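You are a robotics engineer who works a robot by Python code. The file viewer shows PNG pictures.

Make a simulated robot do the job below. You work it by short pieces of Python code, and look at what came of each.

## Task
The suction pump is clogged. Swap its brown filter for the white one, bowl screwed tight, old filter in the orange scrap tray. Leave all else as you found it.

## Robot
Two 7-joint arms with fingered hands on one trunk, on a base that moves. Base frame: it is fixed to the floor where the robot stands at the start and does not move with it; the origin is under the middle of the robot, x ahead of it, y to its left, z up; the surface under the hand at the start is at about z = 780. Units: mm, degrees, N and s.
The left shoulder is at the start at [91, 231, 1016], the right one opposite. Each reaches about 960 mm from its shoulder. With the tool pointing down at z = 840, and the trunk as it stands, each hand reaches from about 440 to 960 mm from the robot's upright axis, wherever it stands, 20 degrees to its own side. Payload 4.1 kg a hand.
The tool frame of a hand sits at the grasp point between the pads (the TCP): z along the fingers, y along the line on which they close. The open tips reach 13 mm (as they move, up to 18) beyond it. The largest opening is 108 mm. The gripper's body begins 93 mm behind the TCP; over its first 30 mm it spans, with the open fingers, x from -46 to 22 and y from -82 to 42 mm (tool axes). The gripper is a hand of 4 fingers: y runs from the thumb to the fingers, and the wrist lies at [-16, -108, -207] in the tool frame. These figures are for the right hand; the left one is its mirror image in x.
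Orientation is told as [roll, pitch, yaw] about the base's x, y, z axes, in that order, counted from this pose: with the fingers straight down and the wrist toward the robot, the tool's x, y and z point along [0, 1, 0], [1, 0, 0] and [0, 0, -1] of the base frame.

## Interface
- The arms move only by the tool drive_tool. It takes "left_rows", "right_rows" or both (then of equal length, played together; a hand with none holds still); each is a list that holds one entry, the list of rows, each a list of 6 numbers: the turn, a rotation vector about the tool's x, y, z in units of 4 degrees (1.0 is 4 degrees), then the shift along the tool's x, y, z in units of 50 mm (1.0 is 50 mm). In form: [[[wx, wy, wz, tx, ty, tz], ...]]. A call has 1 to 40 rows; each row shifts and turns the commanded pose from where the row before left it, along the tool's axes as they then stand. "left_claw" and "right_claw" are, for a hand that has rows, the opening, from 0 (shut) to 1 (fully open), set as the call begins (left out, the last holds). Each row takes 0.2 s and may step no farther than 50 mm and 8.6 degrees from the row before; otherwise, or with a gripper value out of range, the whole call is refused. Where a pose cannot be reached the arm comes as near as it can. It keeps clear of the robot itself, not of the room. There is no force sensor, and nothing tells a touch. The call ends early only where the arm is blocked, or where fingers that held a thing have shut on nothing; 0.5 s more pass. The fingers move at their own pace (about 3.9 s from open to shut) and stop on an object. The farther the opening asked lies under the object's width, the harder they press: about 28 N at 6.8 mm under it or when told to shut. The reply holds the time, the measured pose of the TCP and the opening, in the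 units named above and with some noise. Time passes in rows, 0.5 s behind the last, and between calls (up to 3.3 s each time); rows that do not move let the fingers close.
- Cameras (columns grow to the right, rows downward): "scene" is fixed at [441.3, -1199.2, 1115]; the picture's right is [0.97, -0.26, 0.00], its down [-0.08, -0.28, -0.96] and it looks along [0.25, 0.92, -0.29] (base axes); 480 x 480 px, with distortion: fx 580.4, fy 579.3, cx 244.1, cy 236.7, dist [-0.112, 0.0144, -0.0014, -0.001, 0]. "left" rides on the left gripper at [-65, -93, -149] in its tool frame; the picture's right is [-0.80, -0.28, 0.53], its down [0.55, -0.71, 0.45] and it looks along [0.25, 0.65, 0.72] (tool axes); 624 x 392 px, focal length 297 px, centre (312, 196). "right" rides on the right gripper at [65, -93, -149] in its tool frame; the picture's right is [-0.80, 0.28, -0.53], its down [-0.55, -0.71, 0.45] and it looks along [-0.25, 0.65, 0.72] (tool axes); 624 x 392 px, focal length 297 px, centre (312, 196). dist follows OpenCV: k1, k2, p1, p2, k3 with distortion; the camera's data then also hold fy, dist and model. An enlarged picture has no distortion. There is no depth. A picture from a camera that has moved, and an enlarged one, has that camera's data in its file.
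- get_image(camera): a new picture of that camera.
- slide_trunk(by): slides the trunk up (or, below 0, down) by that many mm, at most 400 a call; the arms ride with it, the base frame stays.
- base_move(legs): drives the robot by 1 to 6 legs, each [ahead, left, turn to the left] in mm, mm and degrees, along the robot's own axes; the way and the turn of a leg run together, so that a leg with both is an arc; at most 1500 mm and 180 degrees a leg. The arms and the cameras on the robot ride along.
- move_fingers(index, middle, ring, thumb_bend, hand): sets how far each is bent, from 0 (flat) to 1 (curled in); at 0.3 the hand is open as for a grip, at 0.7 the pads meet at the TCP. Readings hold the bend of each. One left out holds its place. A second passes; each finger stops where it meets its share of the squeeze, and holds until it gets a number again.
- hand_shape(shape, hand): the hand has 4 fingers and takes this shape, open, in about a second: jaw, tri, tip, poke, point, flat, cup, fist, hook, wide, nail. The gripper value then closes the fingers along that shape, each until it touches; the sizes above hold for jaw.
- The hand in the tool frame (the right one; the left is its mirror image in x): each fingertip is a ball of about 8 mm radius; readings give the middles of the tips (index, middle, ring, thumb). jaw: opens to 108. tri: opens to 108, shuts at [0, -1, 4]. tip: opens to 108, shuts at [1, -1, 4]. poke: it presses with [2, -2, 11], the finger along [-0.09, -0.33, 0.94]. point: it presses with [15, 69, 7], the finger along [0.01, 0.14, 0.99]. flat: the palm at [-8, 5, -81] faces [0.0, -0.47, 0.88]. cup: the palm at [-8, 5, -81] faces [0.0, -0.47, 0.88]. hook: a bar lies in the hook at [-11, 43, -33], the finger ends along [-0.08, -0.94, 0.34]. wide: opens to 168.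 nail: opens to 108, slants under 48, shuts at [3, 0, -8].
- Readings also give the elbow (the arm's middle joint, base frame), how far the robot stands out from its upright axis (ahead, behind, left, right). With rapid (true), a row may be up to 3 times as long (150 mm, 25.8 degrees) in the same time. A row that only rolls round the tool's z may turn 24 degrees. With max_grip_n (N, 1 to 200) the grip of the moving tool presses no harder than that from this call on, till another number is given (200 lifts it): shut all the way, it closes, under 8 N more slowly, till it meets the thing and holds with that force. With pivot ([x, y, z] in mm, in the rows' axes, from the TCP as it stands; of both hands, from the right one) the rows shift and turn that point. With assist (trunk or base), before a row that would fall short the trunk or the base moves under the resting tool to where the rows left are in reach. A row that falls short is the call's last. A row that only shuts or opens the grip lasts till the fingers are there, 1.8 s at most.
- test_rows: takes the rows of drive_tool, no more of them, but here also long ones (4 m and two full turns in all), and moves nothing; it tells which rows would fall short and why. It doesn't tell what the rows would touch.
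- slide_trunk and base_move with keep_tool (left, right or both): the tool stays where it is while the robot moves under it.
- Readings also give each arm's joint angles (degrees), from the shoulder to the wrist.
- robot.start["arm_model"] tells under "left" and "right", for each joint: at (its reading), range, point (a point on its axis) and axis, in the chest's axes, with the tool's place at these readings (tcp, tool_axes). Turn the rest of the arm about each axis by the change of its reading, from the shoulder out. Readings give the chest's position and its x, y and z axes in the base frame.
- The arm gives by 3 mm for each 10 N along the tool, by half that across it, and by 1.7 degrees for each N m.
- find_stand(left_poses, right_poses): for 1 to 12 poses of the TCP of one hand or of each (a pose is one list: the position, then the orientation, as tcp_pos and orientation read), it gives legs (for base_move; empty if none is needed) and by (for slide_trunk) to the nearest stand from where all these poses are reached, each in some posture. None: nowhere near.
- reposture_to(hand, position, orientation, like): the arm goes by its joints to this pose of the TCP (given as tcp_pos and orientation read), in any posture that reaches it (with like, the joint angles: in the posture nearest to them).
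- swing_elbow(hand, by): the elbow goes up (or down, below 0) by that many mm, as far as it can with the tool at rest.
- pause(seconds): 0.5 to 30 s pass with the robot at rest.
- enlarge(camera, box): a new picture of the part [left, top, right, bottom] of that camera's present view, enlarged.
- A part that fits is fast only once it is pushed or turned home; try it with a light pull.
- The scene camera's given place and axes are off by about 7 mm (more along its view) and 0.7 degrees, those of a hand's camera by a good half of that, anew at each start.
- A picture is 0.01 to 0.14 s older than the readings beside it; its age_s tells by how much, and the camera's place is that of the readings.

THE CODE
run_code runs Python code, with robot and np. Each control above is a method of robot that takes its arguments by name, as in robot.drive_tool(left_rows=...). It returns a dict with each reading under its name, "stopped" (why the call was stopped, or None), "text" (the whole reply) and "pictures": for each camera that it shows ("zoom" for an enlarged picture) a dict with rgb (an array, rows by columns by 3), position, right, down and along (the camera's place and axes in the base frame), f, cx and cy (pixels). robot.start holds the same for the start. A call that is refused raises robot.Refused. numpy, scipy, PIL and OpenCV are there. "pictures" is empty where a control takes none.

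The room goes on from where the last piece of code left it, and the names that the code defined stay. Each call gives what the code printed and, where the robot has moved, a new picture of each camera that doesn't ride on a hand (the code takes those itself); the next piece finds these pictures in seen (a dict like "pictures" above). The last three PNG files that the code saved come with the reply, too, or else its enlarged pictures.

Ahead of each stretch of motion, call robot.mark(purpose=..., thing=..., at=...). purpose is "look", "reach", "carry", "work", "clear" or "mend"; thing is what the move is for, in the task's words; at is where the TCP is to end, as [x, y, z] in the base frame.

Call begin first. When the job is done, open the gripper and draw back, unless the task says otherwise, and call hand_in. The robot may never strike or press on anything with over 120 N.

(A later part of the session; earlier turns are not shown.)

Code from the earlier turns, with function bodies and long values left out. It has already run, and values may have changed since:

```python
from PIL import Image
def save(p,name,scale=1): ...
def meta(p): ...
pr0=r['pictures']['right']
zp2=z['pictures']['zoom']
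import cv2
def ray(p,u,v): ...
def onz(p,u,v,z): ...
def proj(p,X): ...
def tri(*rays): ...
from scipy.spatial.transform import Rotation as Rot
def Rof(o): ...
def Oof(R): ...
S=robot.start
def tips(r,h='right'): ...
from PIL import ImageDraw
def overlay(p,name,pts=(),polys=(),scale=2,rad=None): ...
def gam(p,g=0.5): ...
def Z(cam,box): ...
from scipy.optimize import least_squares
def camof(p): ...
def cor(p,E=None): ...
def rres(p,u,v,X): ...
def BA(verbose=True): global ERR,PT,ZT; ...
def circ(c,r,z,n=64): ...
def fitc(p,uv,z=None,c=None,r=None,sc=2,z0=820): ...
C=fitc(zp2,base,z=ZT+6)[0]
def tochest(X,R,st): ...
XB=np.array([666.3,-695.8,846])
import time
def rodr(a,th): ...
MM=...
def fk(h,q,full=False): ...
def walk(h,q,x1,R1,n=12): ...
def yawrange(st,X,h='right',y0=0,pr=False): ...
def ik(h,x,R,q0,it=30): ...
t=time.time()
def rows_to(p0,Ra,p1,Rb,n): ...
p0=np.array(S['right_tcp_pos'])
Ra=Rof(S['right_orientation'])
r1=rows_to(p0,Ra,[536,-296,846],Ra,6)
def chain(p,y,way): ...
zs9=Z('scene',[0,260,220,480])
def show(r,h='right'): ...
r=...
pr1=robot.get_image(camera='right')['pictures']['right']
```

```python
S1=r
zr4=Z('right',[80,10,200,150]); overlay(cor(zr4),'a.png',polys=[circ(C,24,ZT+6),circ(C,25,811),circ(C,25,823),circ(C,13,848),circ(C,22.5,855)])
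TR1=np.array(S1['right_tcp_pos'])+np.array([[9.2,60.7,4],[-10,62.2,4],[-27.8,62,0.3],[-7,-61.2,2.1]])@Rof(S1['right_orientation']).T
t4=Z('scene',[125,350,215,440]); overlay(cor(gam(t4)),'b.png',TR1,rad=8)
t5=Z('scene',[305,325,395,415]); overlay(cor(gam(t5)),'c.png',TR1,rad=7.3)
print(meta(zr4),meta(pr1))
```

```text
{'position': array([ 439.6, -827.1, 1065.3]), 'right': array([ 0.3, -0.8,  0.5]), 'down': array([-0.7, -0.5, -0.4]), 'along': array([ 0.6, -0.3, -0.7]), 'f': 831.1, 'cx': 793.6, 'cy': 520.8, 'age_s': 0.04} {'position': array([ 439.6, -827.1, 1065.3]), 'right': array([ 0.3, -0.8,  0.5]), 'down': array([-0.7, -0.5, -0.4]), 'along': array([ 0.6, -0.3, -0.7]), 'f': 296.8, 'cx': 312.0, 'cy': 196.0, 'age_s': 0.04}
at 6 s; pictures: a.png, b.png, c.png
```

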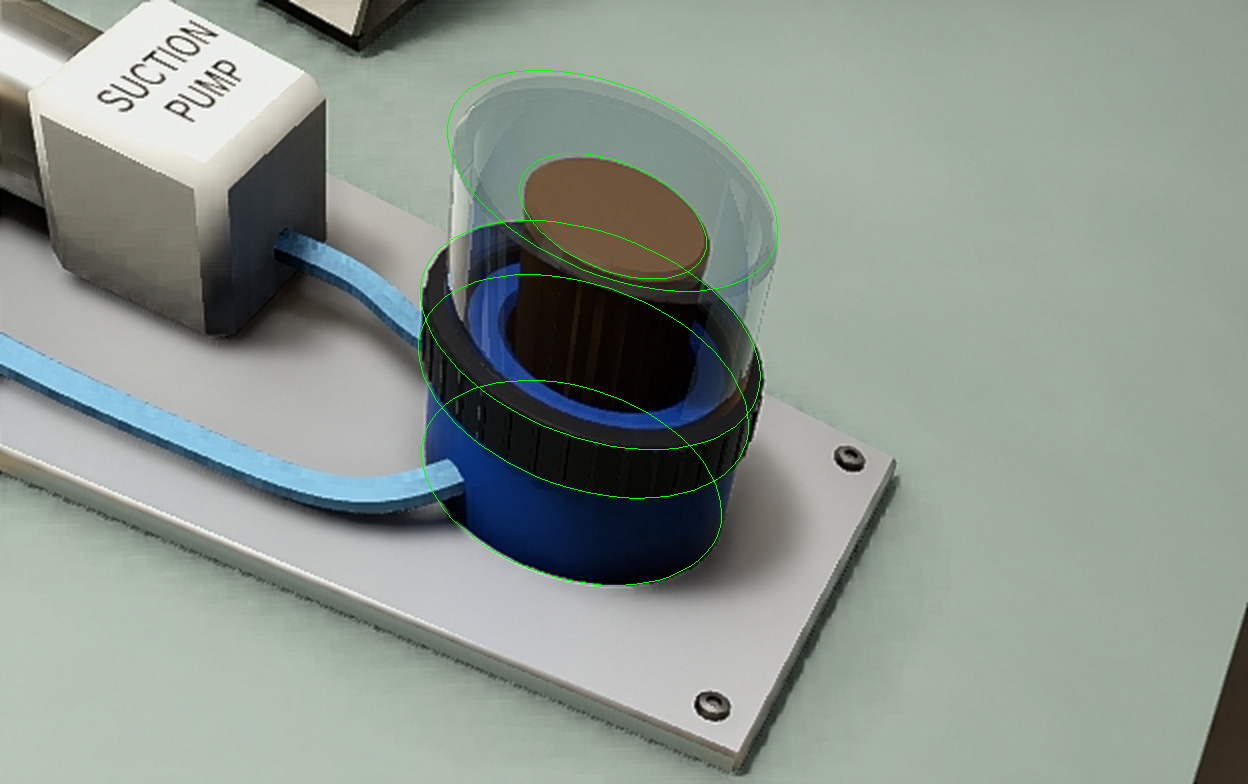

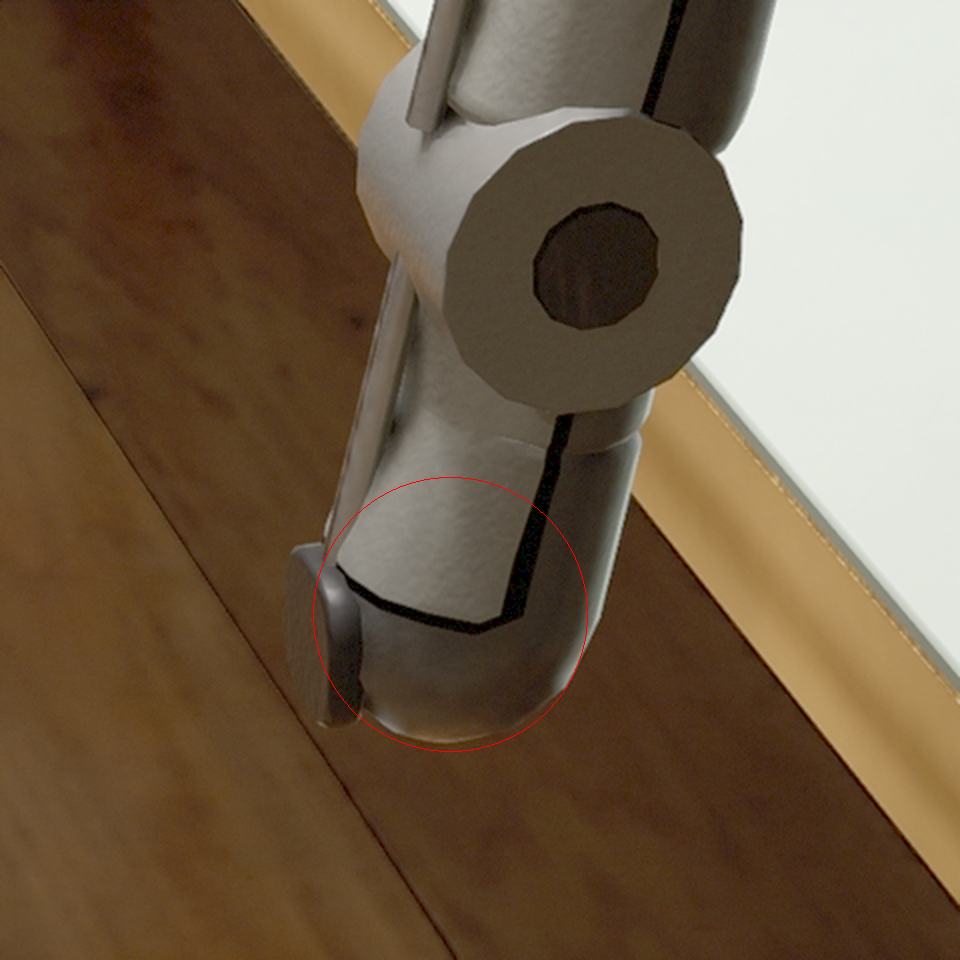

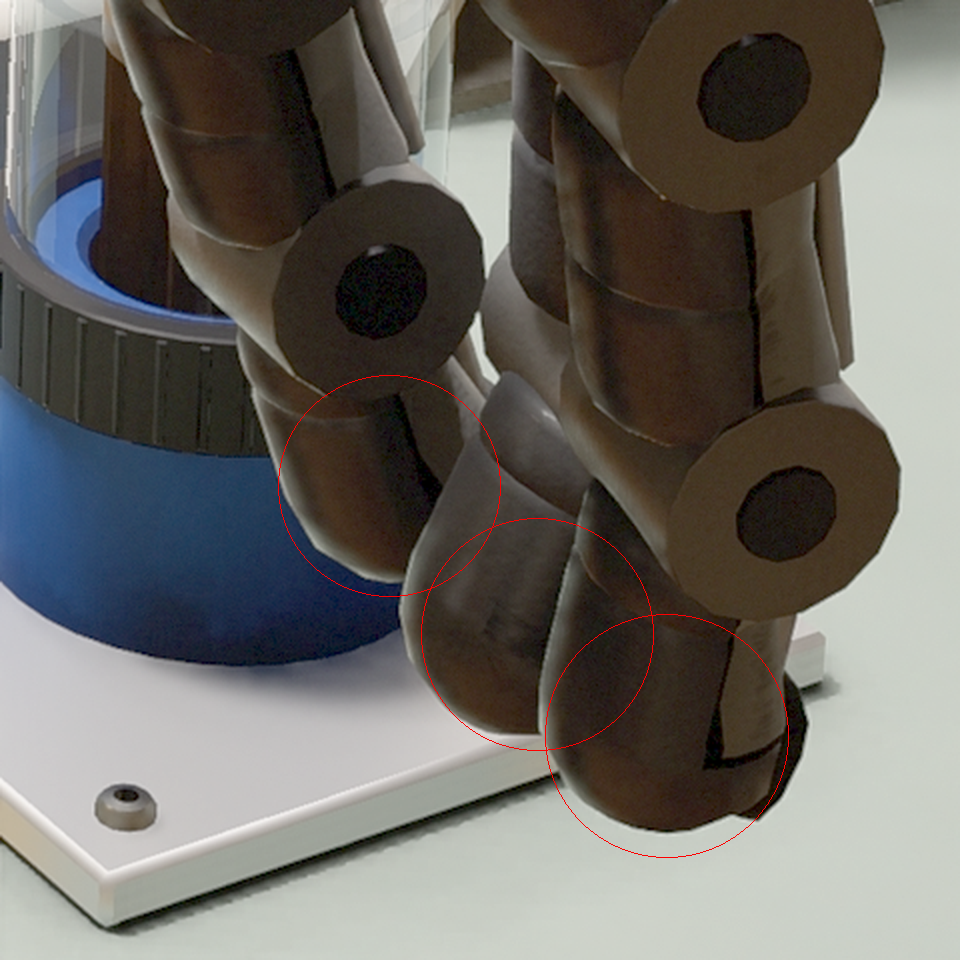

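```python
from scipy.interpolate import PchipInterpolator
CP=np.array([533.5,-894.2,915.6]); CY=-0.4
LOG=[]
def plan(way,v=35,w=8.2,nmin=2):
    """way: list of [x,y,z,yaw]; smooth path from the commanded pose"""
    W=np.array([[*CP,CY]]+[list(a) for a in way],float)
    d=np.maximum(np.linalg.norm(np.diff(W[:,:3],axis=0),axis=1)/(np.array(v,float)),np.abs(np.diff(W[:,3]))/w); d=np.maximum(d,1e-3)
    s=np.concatenate([[0],np.cumsum(d)]); f=PchipInterpolator(s,W); n=max(nmin,int(np.ceil(s[-1])))
    while True:
        Q=f(np.linspace(0,s[-1],n+1)); D=np.diff(Q,axis=0)
        if np.abs(D[:,3]).max()<8.55 and np.linalg.norm(D[:,:3],axis=1).max()<49: break
        n+=1
    return [[0.,0.,float(-D[i,3]/4),*[float(a) for a in Rof([0,0,Q[i,3]]).T@D[i,:3]/50]] for i in range(n)],Q
def log(r):
    global LAST
    LAST=r; p=robot.get_image(camera='right')['pictures']['right']
    R=Rof(r['right_orientation']); LOG.append((CP.copy(),CY,r,meta(p)))
    print('t',r['time_s'],'stop',r['stopped'],'cmd',CP,round(CY,1),'meas',r['right_tcp_pos'],r['right_orientation'],'open',r['right_opening'],'camoff',R.T@(p['position']-r['right_tcp_pos']))
    return p
def go(way,claw=None,v=35,w=8.2,nmin=2,tail=0,test=True,**kw):
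    global CP,CY
    rows,Q=plan(way,v,w,nmin); rows+= [[0.]*6]*tail
    assert len(rows)<=40,len(rows)
    if test:
        t=robot.test_rows(right_rows=[rows])['text']
        assert t.startswith('every row'),t
    if claw is not None: kw['right_claw']=float(claw)
    r=robot.drive_tool(right_rows=[rows],**kw)
    CP=Q[-1,:3].copy();CY=float(Q[-1,3]); p=log(r)
    assert r['stopped'] is None,r['text']
    return p
C=np.array([666.3,-695.9])
robot.mark(purpose='reach',thing='bowl of the suction pump',at=[667,-695,842])
r=robot.hand_shape(shape='tri',hand='right'); show(r)
rows,Q=plan([[655,-712,905,-82],[667,-695,880,-90]]); print(Q)
p=go([[655,-712,905,-82],[667,-695,880,-90]],claw=0.66); print(LAST['text']); save(p,'a.png',2)
t6=Z('scene',[266,270,386,390]); overlay(cor(gam(t6,0.7)),'b.png',tips(LAST),rad=7.5)
```

```text
t 7.0 stopped None
   tcp_pos [533.9, -894.9, 914.1]
   orientation [0.1, 0.1, -0.4]
   opening 105.3
   bend [0.3, 0.3, 0.92, 0.31]
   fingertips [[9.8, 61.2, 3.5], [-10.1, 62.4, 4.0], [-27.0, -8.0, -54.2], [-7.0, -61.4, 2.3]]
   joint angles [-31.1, 82.9, 23.6, 134.3, 60.7, -57.9, 39.1]
   elbow [93.9, -1005.9, 1113.4]
[[ 533.5 -894.2  915.6   -0.4]
 [ 545.6 -875.3  915.5   -8.5]
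 [ 557.6 -856.6  915.4  -16.7]
 [ 569.7 -838.1  915.   -24.8]
 [ 581.8 -819.7  914.5  -33. ]
 [ 594.  -801.5  913.7  -41.1]
 [ 606.1 -783.5  912.7  -49.3]
 [ 618.3 -765.5  911.3  -57.4]
 [ 630.4 -747.7  909.6  -65.6]
 [ 642.6 -730.   907.5  -73.7]
 [ 654.8 -712.3  905.   -81.9]
 [ 667.  -695.   880.   -90. ]]
t 10.3 stop None cmd [ 667. -695.  880.] -90.0 meas [664.7, -693.7, 881.2] [-0.3, 0.1, -90.1] open 70.9 camoff [  65.7  -94.2 -149. ]
time_s: 10.3
left_tcp_pos: [694.3, -407.5, 1128.1]
left_orientation: [0.1, 0.1, -0.4]
left_opening: 107.7
left_shape: jaw
left_bend: [0.3, 0.3, 0.3, 0.3]
left_fingertips: [[-8.2, 60.6, 3.3], [10.0, 61.8, 3.2], [27.4, 62.4, -0.7], [7.1, -60.2, 1.4]]
left_joint angles: [103.2, 41.0, -65.2, 92.6, -106.4, 92.0, -107.7]
left_elbow: [530.5, -65.1, 1297.6]
right_tcp_pos: [664.7, -693.7, 881.2]
right_orientation: [-0.3, 0.1, -90.1]
right_opening: 70.9
right_shape: tri
right_bend: [0.44, 0.44, 0.95, 0.44]
right_fingertips: [[8.9, 43.1, 3.4], [-9.2, 42.8, 4.0], [-27.2, -7.4, -59.3], [-4.9, -43.9, 3.3]]
right_joint angles: [72.9, 59.6, -78.8, 119.8, 73.4, -114.9, 163.8]
right_elbow: [468.1, -876.4, 1148.6]
right joints allow a turn about the tool's z of: [10.0, -130.0]
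trunk travel left (down, up): [-646.0, 294.0]
robot x, y, heading: [89.8, -387.1, -0.1]
stands out: [688.0, 289.0, 392.0, 558.0]
chest position: [93.5, -386.8, 1141.2]
chest axes: [[1.0, -0.0075, -0.0045], [0.0075, 1.0, 0.0009], [0.0045, -0.001, 1.0]]
at 10 s; pictures: scene, a.png, b.png
```

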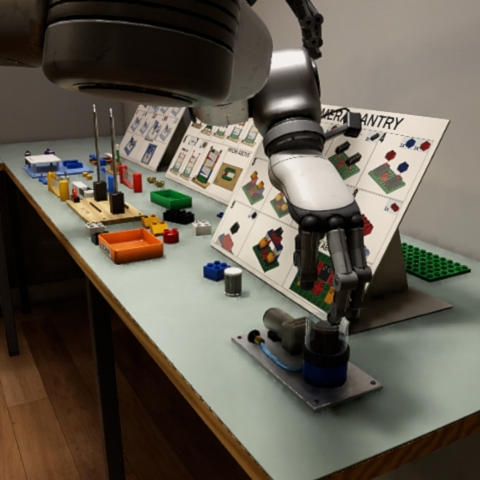

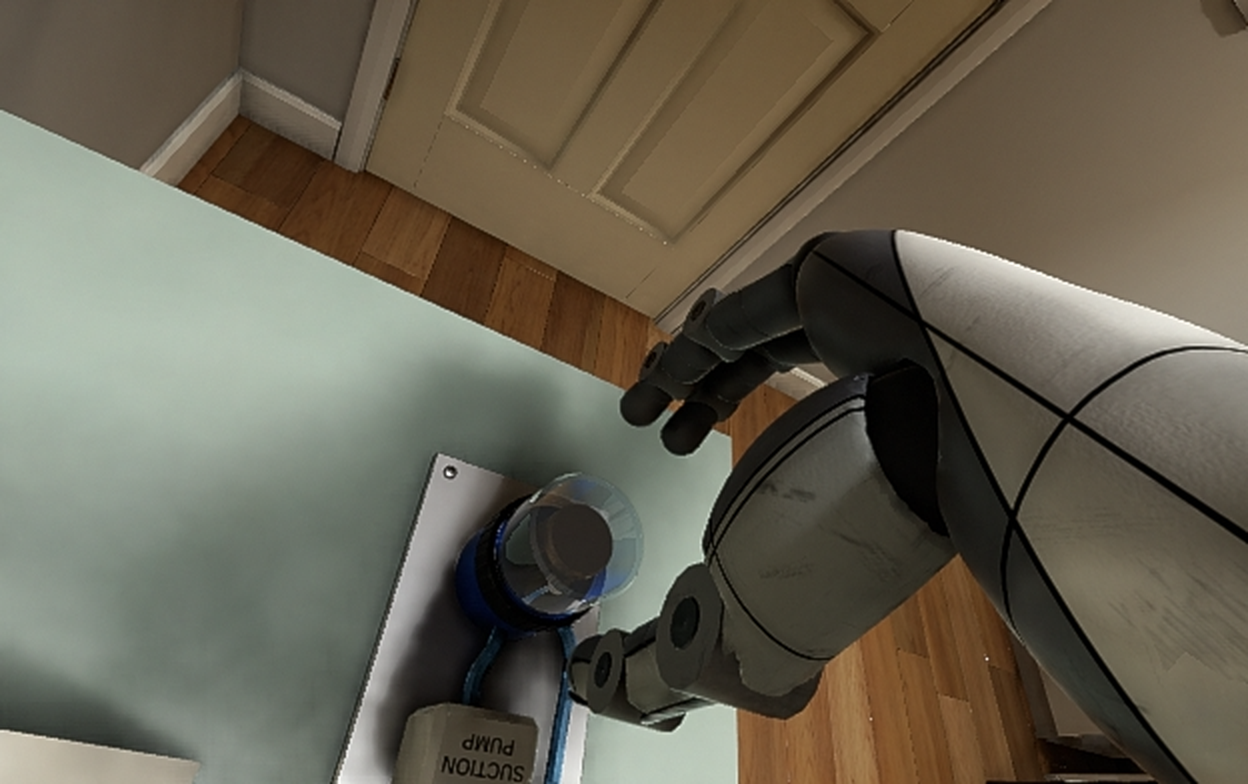

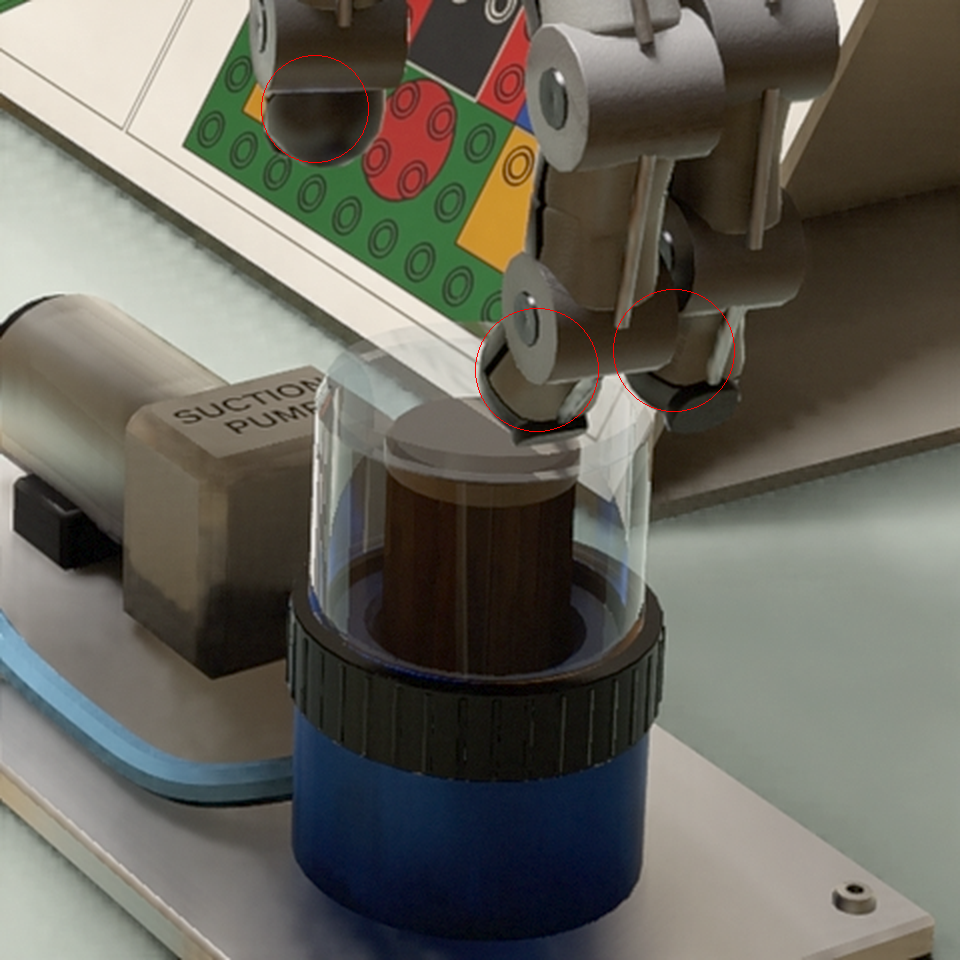

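```python
zr5=Z('right',[200,190,370,340]); overlay(cor(gam(zr5,0.7)),'a.png',tips(LAST),rad=7.5,polys=[circ(C,24,ZT+6),circ(C,25,823),circ(C,13,848),circ(C,22,854)])
CP=np.array([665.8,-693.9,880.8])
rows,Q=plan([[667.3,-695,842,-90]],v=14)
print(robot.test_rows(right_rows=[rows+[[0,0,-2.5,0,0,0]]*33])['text'])
```

```text
every row is in reach
right fingertips at the last pose, as now bent (base frame): [[653.0, -737.0, 839.0], [637.0, -728.0, 839.0], [647.0, -676.0, 903.0], [684.0, -655.0, 840.0]]
at 10 s; pictures: scene, a.png
```

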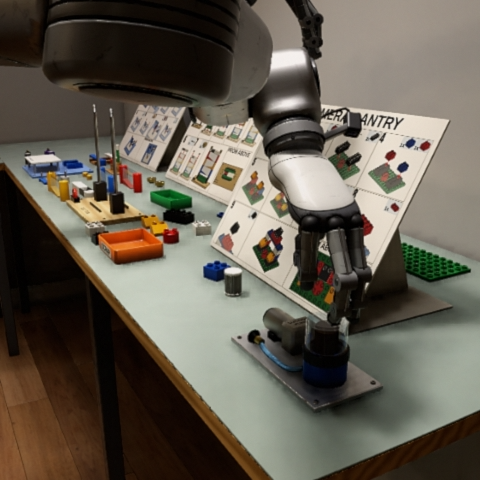

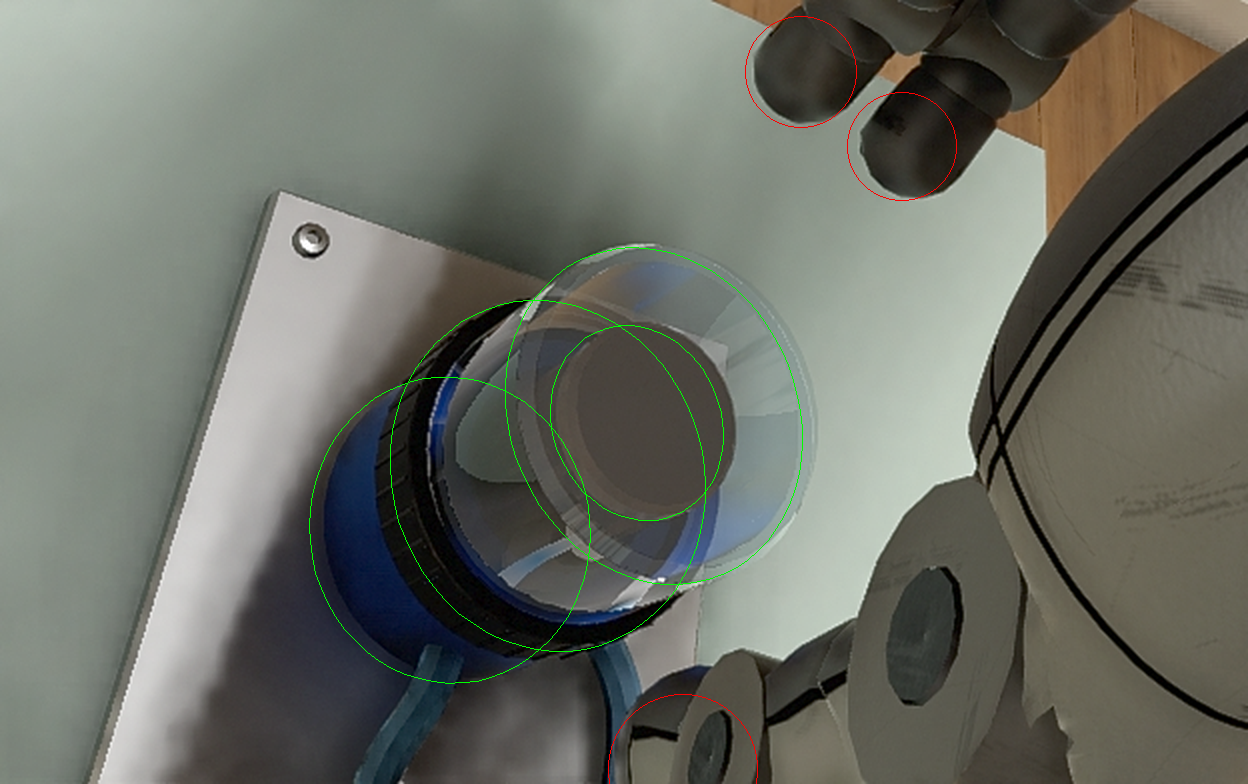

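```python
def grip(claw,n=1,**kw):
    r=robot.drive_tool(right_rows=[[[0.]*6]*n],right_claw=float(claw),**kw); p=log(r); print('  tips',r['right_fingertips'],r['right_bend']); return p
p=go([[666.5,-695.3,842,-90]],v=12,claw=0.54); print(LAST['right_fingertips'])
p=grip(0); print(LAST['text'])
BOX=[278,296,374,392]
def look(g=0.7,polys=()):
    global zs,zr
    zs=Z('scene',BOX); overlay(cor(gam(zs,g)),'a.png',polys=polys)
    zr=Z('right',[230,190,390,330]); overlay(cor(gam(zr,g)),'b.png',polys=polys)
    return zs,zr
L0=look()
```

```text
t 11.7 stop None cmd [ 666.5 -695.3  842. ] -90.0 meas [666.8, -696.0, 844.7] [-0.3, 0.1, -90.1] open 57.2 camoff [  65.2  -94.5 -148.7]
[[9.1, 37.6, 3.7], [-10.0, 36.0, 4.0], [-27.2, -7.4, -59.3], [-3.6, -37.2, 2.7]]
t 13.6 stop None cmd [ 666.5 -695.3  842. ] -90.0 meas [666.6, -695.8, 844.2] [-0.3, 0.2, -90.1] open 34.6 camoff [  64.7  -94.  -149. ]
  tips [[10.3, 23.9, 4.3], [-8.7, 26.0, 3.5], [-26.2, -6.8, -65.7], [-2.4, -27.6, 3.2]] [0.58, 0.57, 0.99, 0.55]
time_s: 13.6
left_tcp_pos: [694.4, -407.5, 1128.1]
left_orientation: [0.1, 0.1, -0.4]
left_opening: 107.7
left_shape: jaw
left_bend: [0.3, 0.3, 0.3, 0.3]
left_fingertips: [[-8.2, 60.6, 3.3], [10.0, 61.8, 3.2], [27.4, 62.4, -0.7], [7.1, -60.2, 1.4]]
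left_joint angles: [103.4, 41.0, -65.1, 92.4, -106.3, 92.1, -107.8]
left_elbow: [532.9, -65.9, 1296.1]
right_tcp_pos: [666.6, -695.8, 844.2]
right_orientation: [-0.3, 0.2, -90.1]
right_opening: 34.6
right_shape: tri
right_bend: [0.58, 0.57, 0.99, 0.55]
right_fingertips: [[10.3, 23.9, 4.3], [-8.7, 26.0, 3.5], [-26.2, -6.8, -65.7], [-2.4, -27.6, 3.2]]
right_joint angles: [76.2, 58.9, -88.5, 118.1, 72.4, -107.3, 165.5]
right_elbow: [474.1, -865.7, 1156.0]
right joints allow a turn about the tool's z of: [10.0, -130.0]
trunk travel left (down, up): [-646.0, 294.0]
robot x, y, heading: [89.7, -387.1, -0.1]
stands out: [688.0, 289.0, 392.0, 555.0]
chest position: [94.7, -387.1, 1138.7]
chest axes: [[1.0, -0.0075, -0.0046], [0.0075, 1.0, 0.0009], [0.0046, -0.0009, 1.0]]
at 14 s; pictures: scene, a.png, b.png
```

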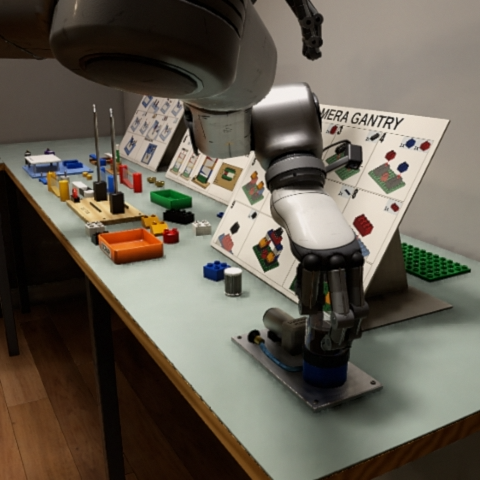

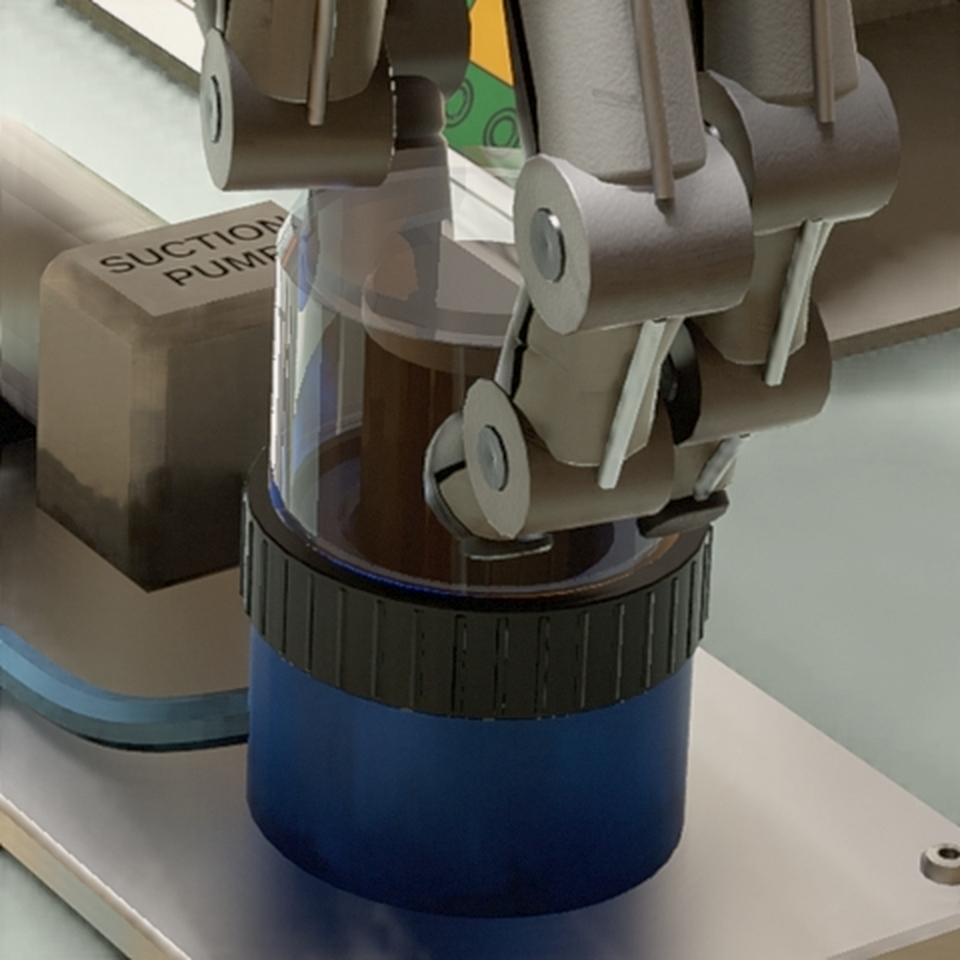

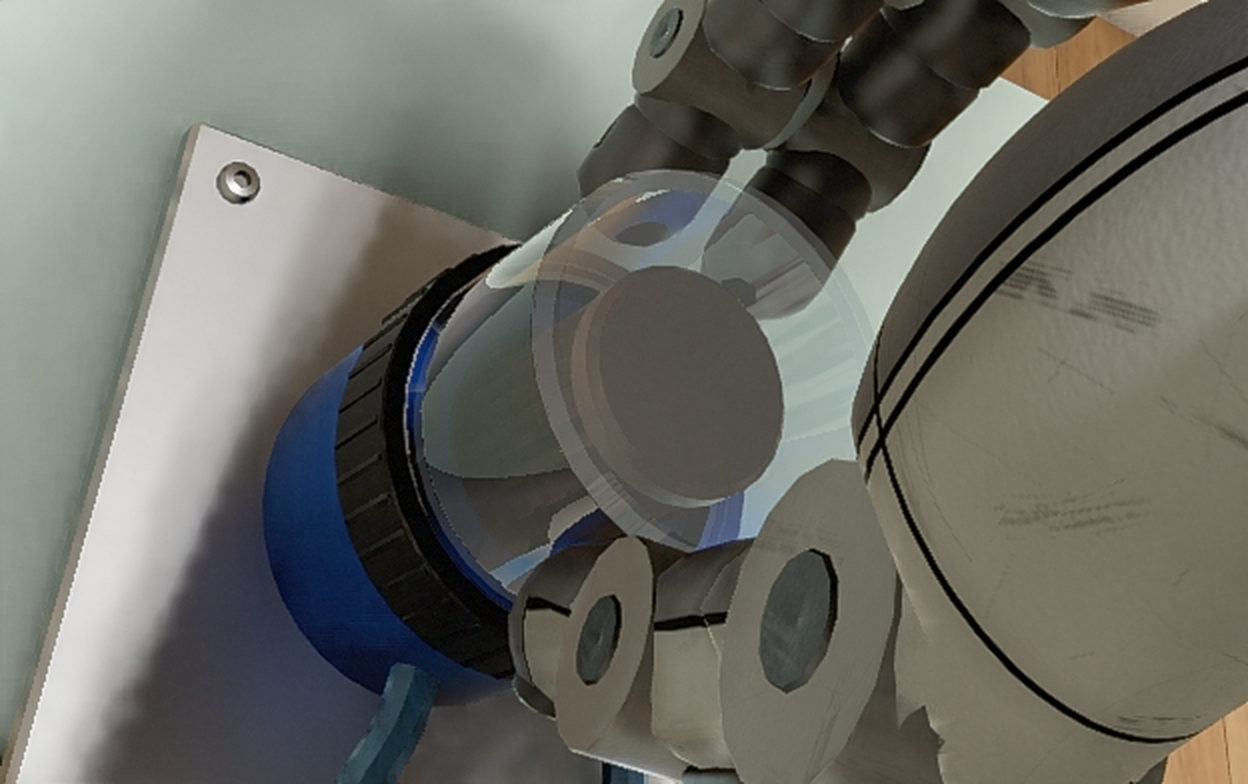

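```python
PIV=np.array([-1.8,0.1,0.])
def turn(deg,dz=0,step=20,claw=None,dxy=(0,0),tail=0,check=True,steps=None,**kw):
    global CP,CY
    if steps is None:
        n=int(np.ceil(abs(deg)/step)); steps=[deg/n]*n
    rows=[];y=CY
    for s in steps:
        sh=Rof([0,0,y]).T@np.array([dxy[0],dxy[1],dz])*s/deg/50
        rows.append([0.,0.,float(-s/4),*[float(a) for a in sh]]); y+=s
    rows+=[[0.]*6]*tail
    t=robot.test_rows(right_rows=[rows])['text']; assert t.startswith('every row'),t
    if claw is not None: kw['right_claw']=float(claw)
    r=robot.drive_tool(right_rows=[rows],pivot=[float(a) for a in PIV],**kw)
    CP=CP+Rof([0,0,CY])@PIV-Rof([0,0,y])@PIV+np.array([dxy[0],dxy[1],dz]); CY=y
    p=log(r); print('  tips',r['right_fingertips'],'q',r['right_joint angles'],'elbow',r['right_elbow'])
    if check: assert r['stopped'] is None,r['text']
    return p
robot.mark(purpose='work',thing='bowl: unscrew it',at=[665,-696,845])
turn(45,dz=0.3,step=7.5)
L1=look()
```

```text
t 15.6 stop None cmd [ 665.9 -694.1  842.3] -45.0 meas [665.9, -694.9, 843.9] [-0.2, 0.2, -45.0] open 34.0 camoff [  65.7  -92.7 -148. ]
  tips [[10.3, 23.9, 4.3], [-10.0, 26.0, 4.1], [-27.6, -5.1, -71.0], [-1.6, -25.7, 3.3]] q [75.2, 69.1, -96.7, 129.9, 44.1, -88.1, 130.7] elbow [426.5, -916.1, 1172.8]
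at 16 s; pictures: scene, a.png, b.png
```

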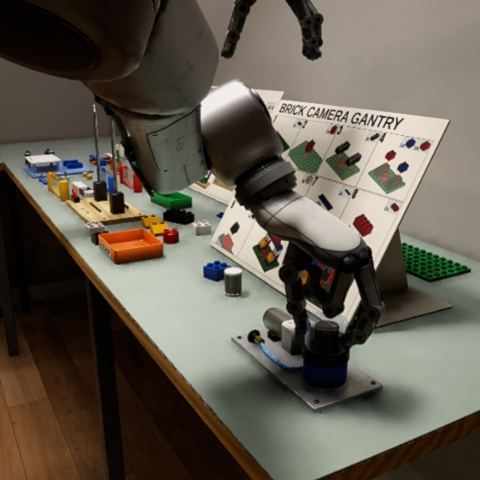

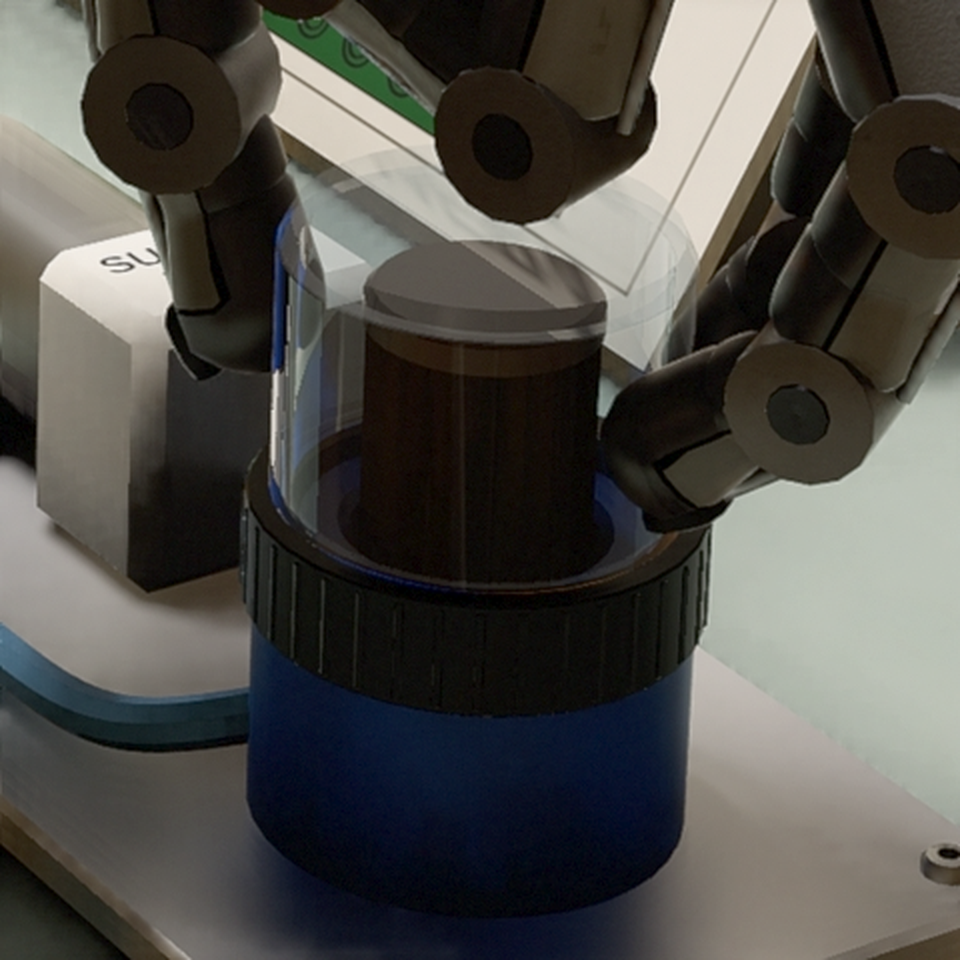

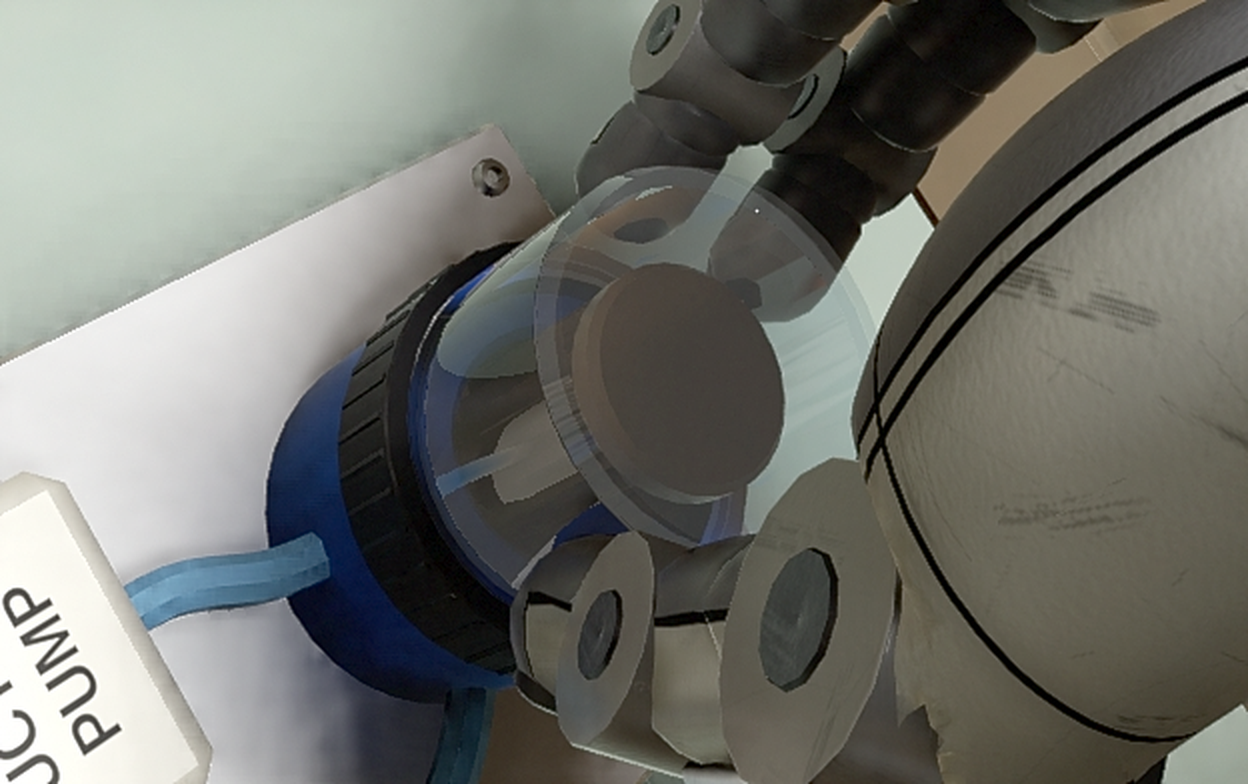

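```python
def ringz(zs_,verbose=False):
    """height of the ring's lower edge, from the blue/black border on the side facing the scene camera"""
    q=cor(zs_); im=q['rgb'].astype(np.float32); out=[]
    a0=np.arctan2(q['position'][1]-C[1],q['position'][0]-C[0]); zz=np.arange(803,830,0.05)
    for a in a0+np.radians(np.arange(-50,51,5)):
        P=np.stack([np.full_like(zz,C[0]+25*np.cos(a)),np.full_like(zz,C[1]+25*np.sin(a)),zz],1); uv=proj(q,P).astype(np.float32)-0.5
        c=cv2.remap(im,uv[None,:,0],uv[None,:,1],cv2.INTER_LINEAR)[0]; b=c[:,2]-c[:,0]; th=b[:60].mean()/2
        out.append(zz[np.argmax(b<th)])
    return round(float(np.median(out)),2)
print([ringz(z_) for z_ in (zp2,L0[0],L1[0])])
turn(265,dz=3.2,step=18)
L2=look(); print(ringz(L2[0]))
```

```text
[810.7, 810.75, 811.1]
t 19.6 stop None cmd [ 665.9 -696.7  845.5] 220.0 meas [667.3, -696.2, 846.5] [-0.5, 0.1, -139.8] open 33.4 camoff [  63.9  -92.4 -148.7]
  tips [[9.7, 24.3, 3.5], [-9.7, 25.2, 3.5], [-27.6, -5.1, -71.0], [-1.8, -26.9, 2.6]] q [84.4, 54.4, -93.4, 99.2, 105.1, -103.5, -161.2] elbow [499.7, -830.4, 1187.9]
811.15
at 20 s; pictures: scene, a.png, b.png
```

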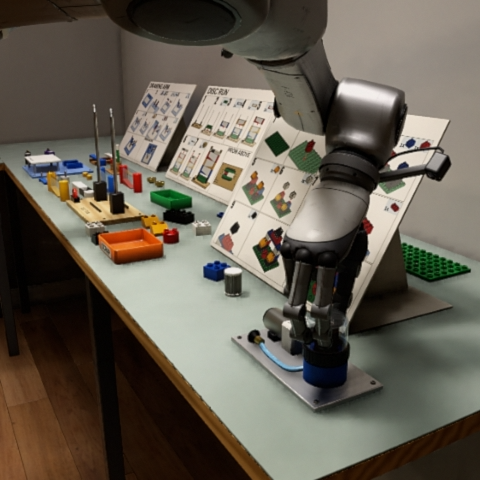

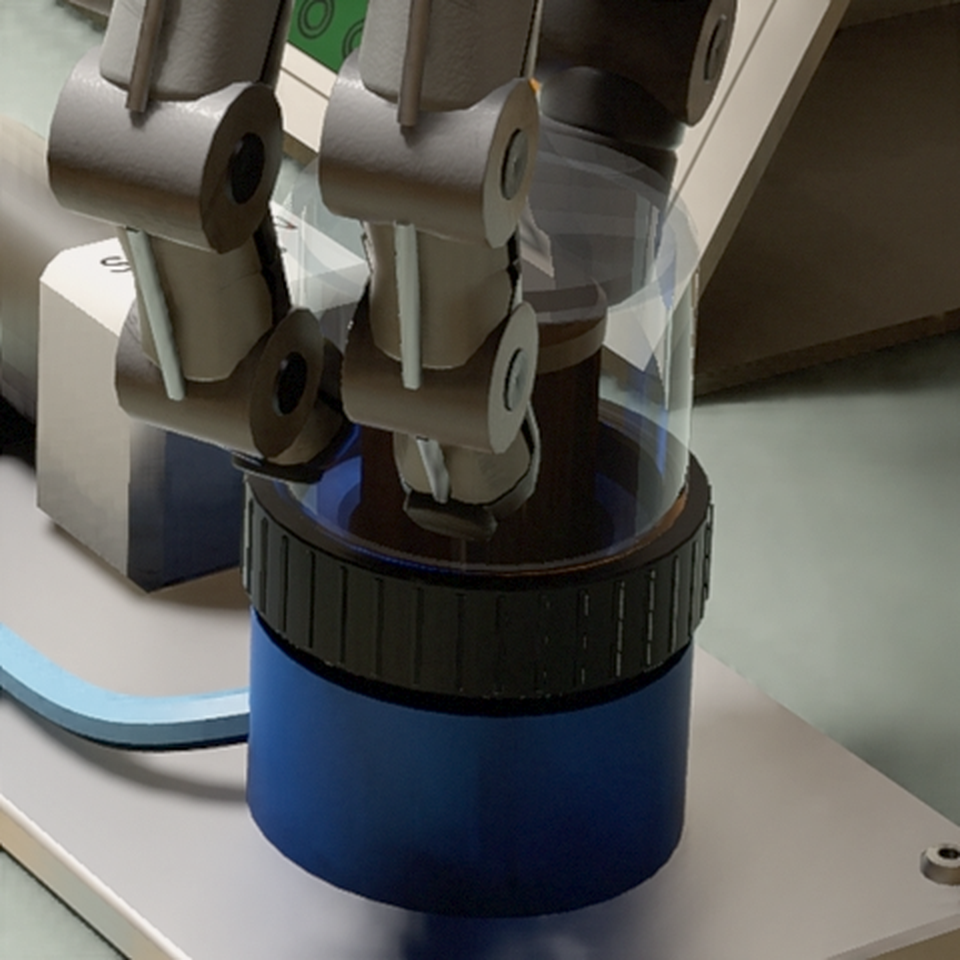

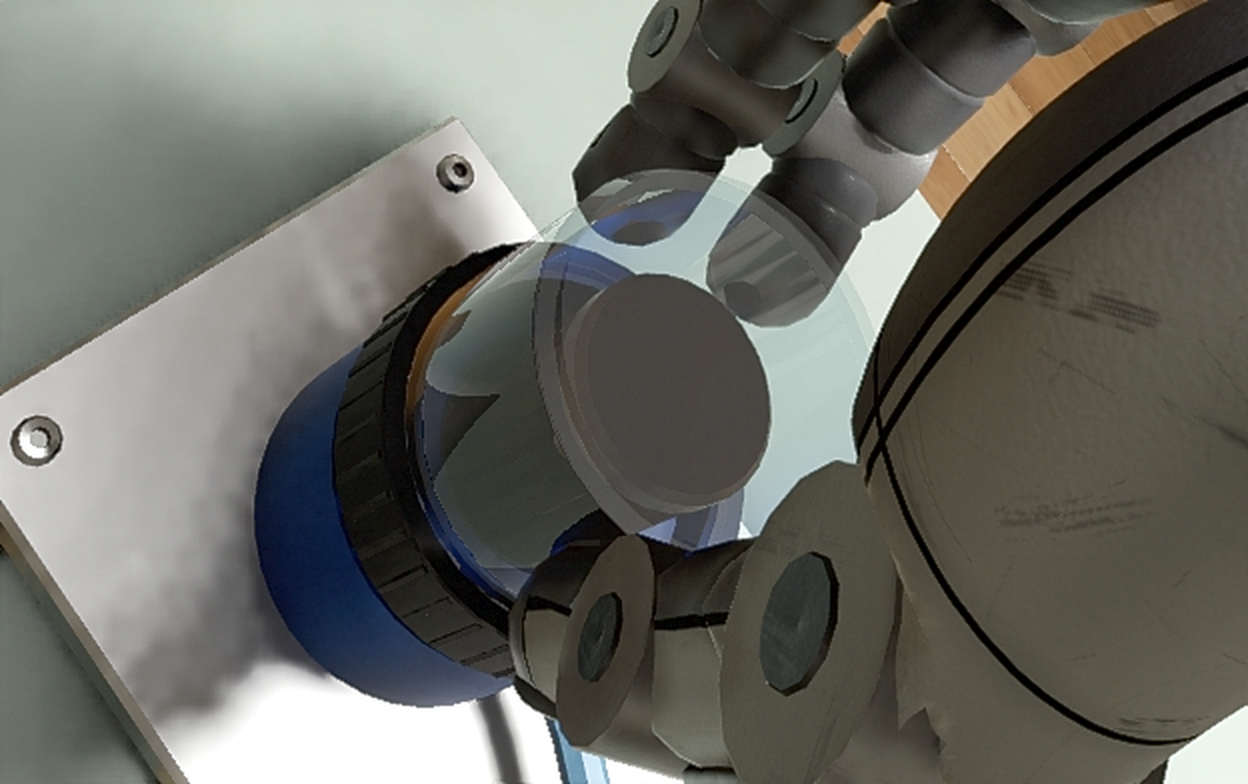

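```python
def ringprof(zs_,R=25):
    q=cor(zs_); im=q['rgb'].astype(np.float32); out=[]
    a0=np.arctan2(q['position'][1]-C[1],q['position'][0]-C[0]); zz=np.arange(840,800,-0.05)
    for a in a0+np.radians(np.arange(-60,60,0.5)):
        P=np.stack([np.full_like(zz,C[0]+R*np.cos(a)),np.full_like(zz,C[1]+R*np.sin(a)),zz],1); uv=proj(q,P).astype(np.float32)-0.5
        out.append(cv2.remap(im,uv[None,:,0],uv[None,:,1],cv2.INTER_CUBIC)[0])
    return np.clip(np.array(out).transpose(1,0,2),0,255)
def strips(lst,name='c.png'):
    A=np.concatenate([ringprof(z_) for z_ in lst],1); A=(255*np.clip(A/140,0,1)**0.55).astype(np.uint8)
    im=Image.fromarray(A); d=ImageDraw.Draw(im)
    for zz in range(802,840,2):
        for k in range(len(lst)): d.line([k*240+112,(840-zz)*20,k*240+128,(840-zz)*20],fill=(255,0,0))
        d.text((2,(840-zz)*20-5),str(zz),fill=(255,255,0))
    im.save(name)
grip(0.5)
turn(-310,dz=-1.5,step=23)
grip(0)
turn(150,dz=3.2,step=17)
L3=look(); strips([L0[0],L1[0],L2[0],L3[0]])
```

```text
t 21.6 stop None cmd [ 665.9 -696.7  845.5] 220.0 meas [666.1, -697.0, 845.7] [-0.2, 0.0, -139.9] open 54.7 camoff [  64.   -93.5 -149.4]
  tips [[9.7, 35.1, 4.6], [-9.8, 35.6, 4.7], [-27.4, -7.7, -60.3], [-3.0, -36.0, 2.7]] [0.5, 0.5, 0.95, 0.49]
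t 25.7 stop None cmd [ 666.5 -695.3  844. ] -90.0 meas [667.1, -695.9, 844.6] [0.4, 0.2, -90.1] open 54.7 camoff [  64.2  -94.3 -148.5]
  tips [[9.7, 35.1, 4.6], [-9.8, 35.6, 4.7], [-27.4, -7.7, -60.3], [-3.0, -36.0, 2.7]] q [75.3, 59.0, -88.0, 118.4, 71.3, -107.3, 165.8] elbow [474.9, -868.1, 1152.2]
t 27.4 stop None cmd [ 666.5 -695.3  844. ] -90.0 meas [666.2, -694.1, 844.1] [0.0, 0.2, -89.9] open 34.3 camoff [  64.8  -91.9 -149.2]
  tips [[9.5, 24.5, 4.2], [-8.5, 24.6, 3.7], [-27.0, -6.8, -66.2], [-1.3, -26.5, 2.8]] [0.57, 0.58, 0.99, 0.55]
t 30.1 stop None cmd [ 663.1 -694.6  847.2] 60.0 meas [665.7, -696.2, 847.4] [-0.3, -0.1, 60.0] open 33.4 camoff [  66.3  -92.9 -148. ]
  tips [[10.5, 25.8, 4.2], [-10.4, 24.3, 3.8], [-26.8, -5.4, -70.5], [-1.2, -26.1, 2.6]] q [93.4, 80.3, -115.2, 117.2, 110.3, -19.9, -25.6] elbow [375.2, -934.3, 1258.3]
at 30 s; pictures: scene, a.png, b.png, c.png
```

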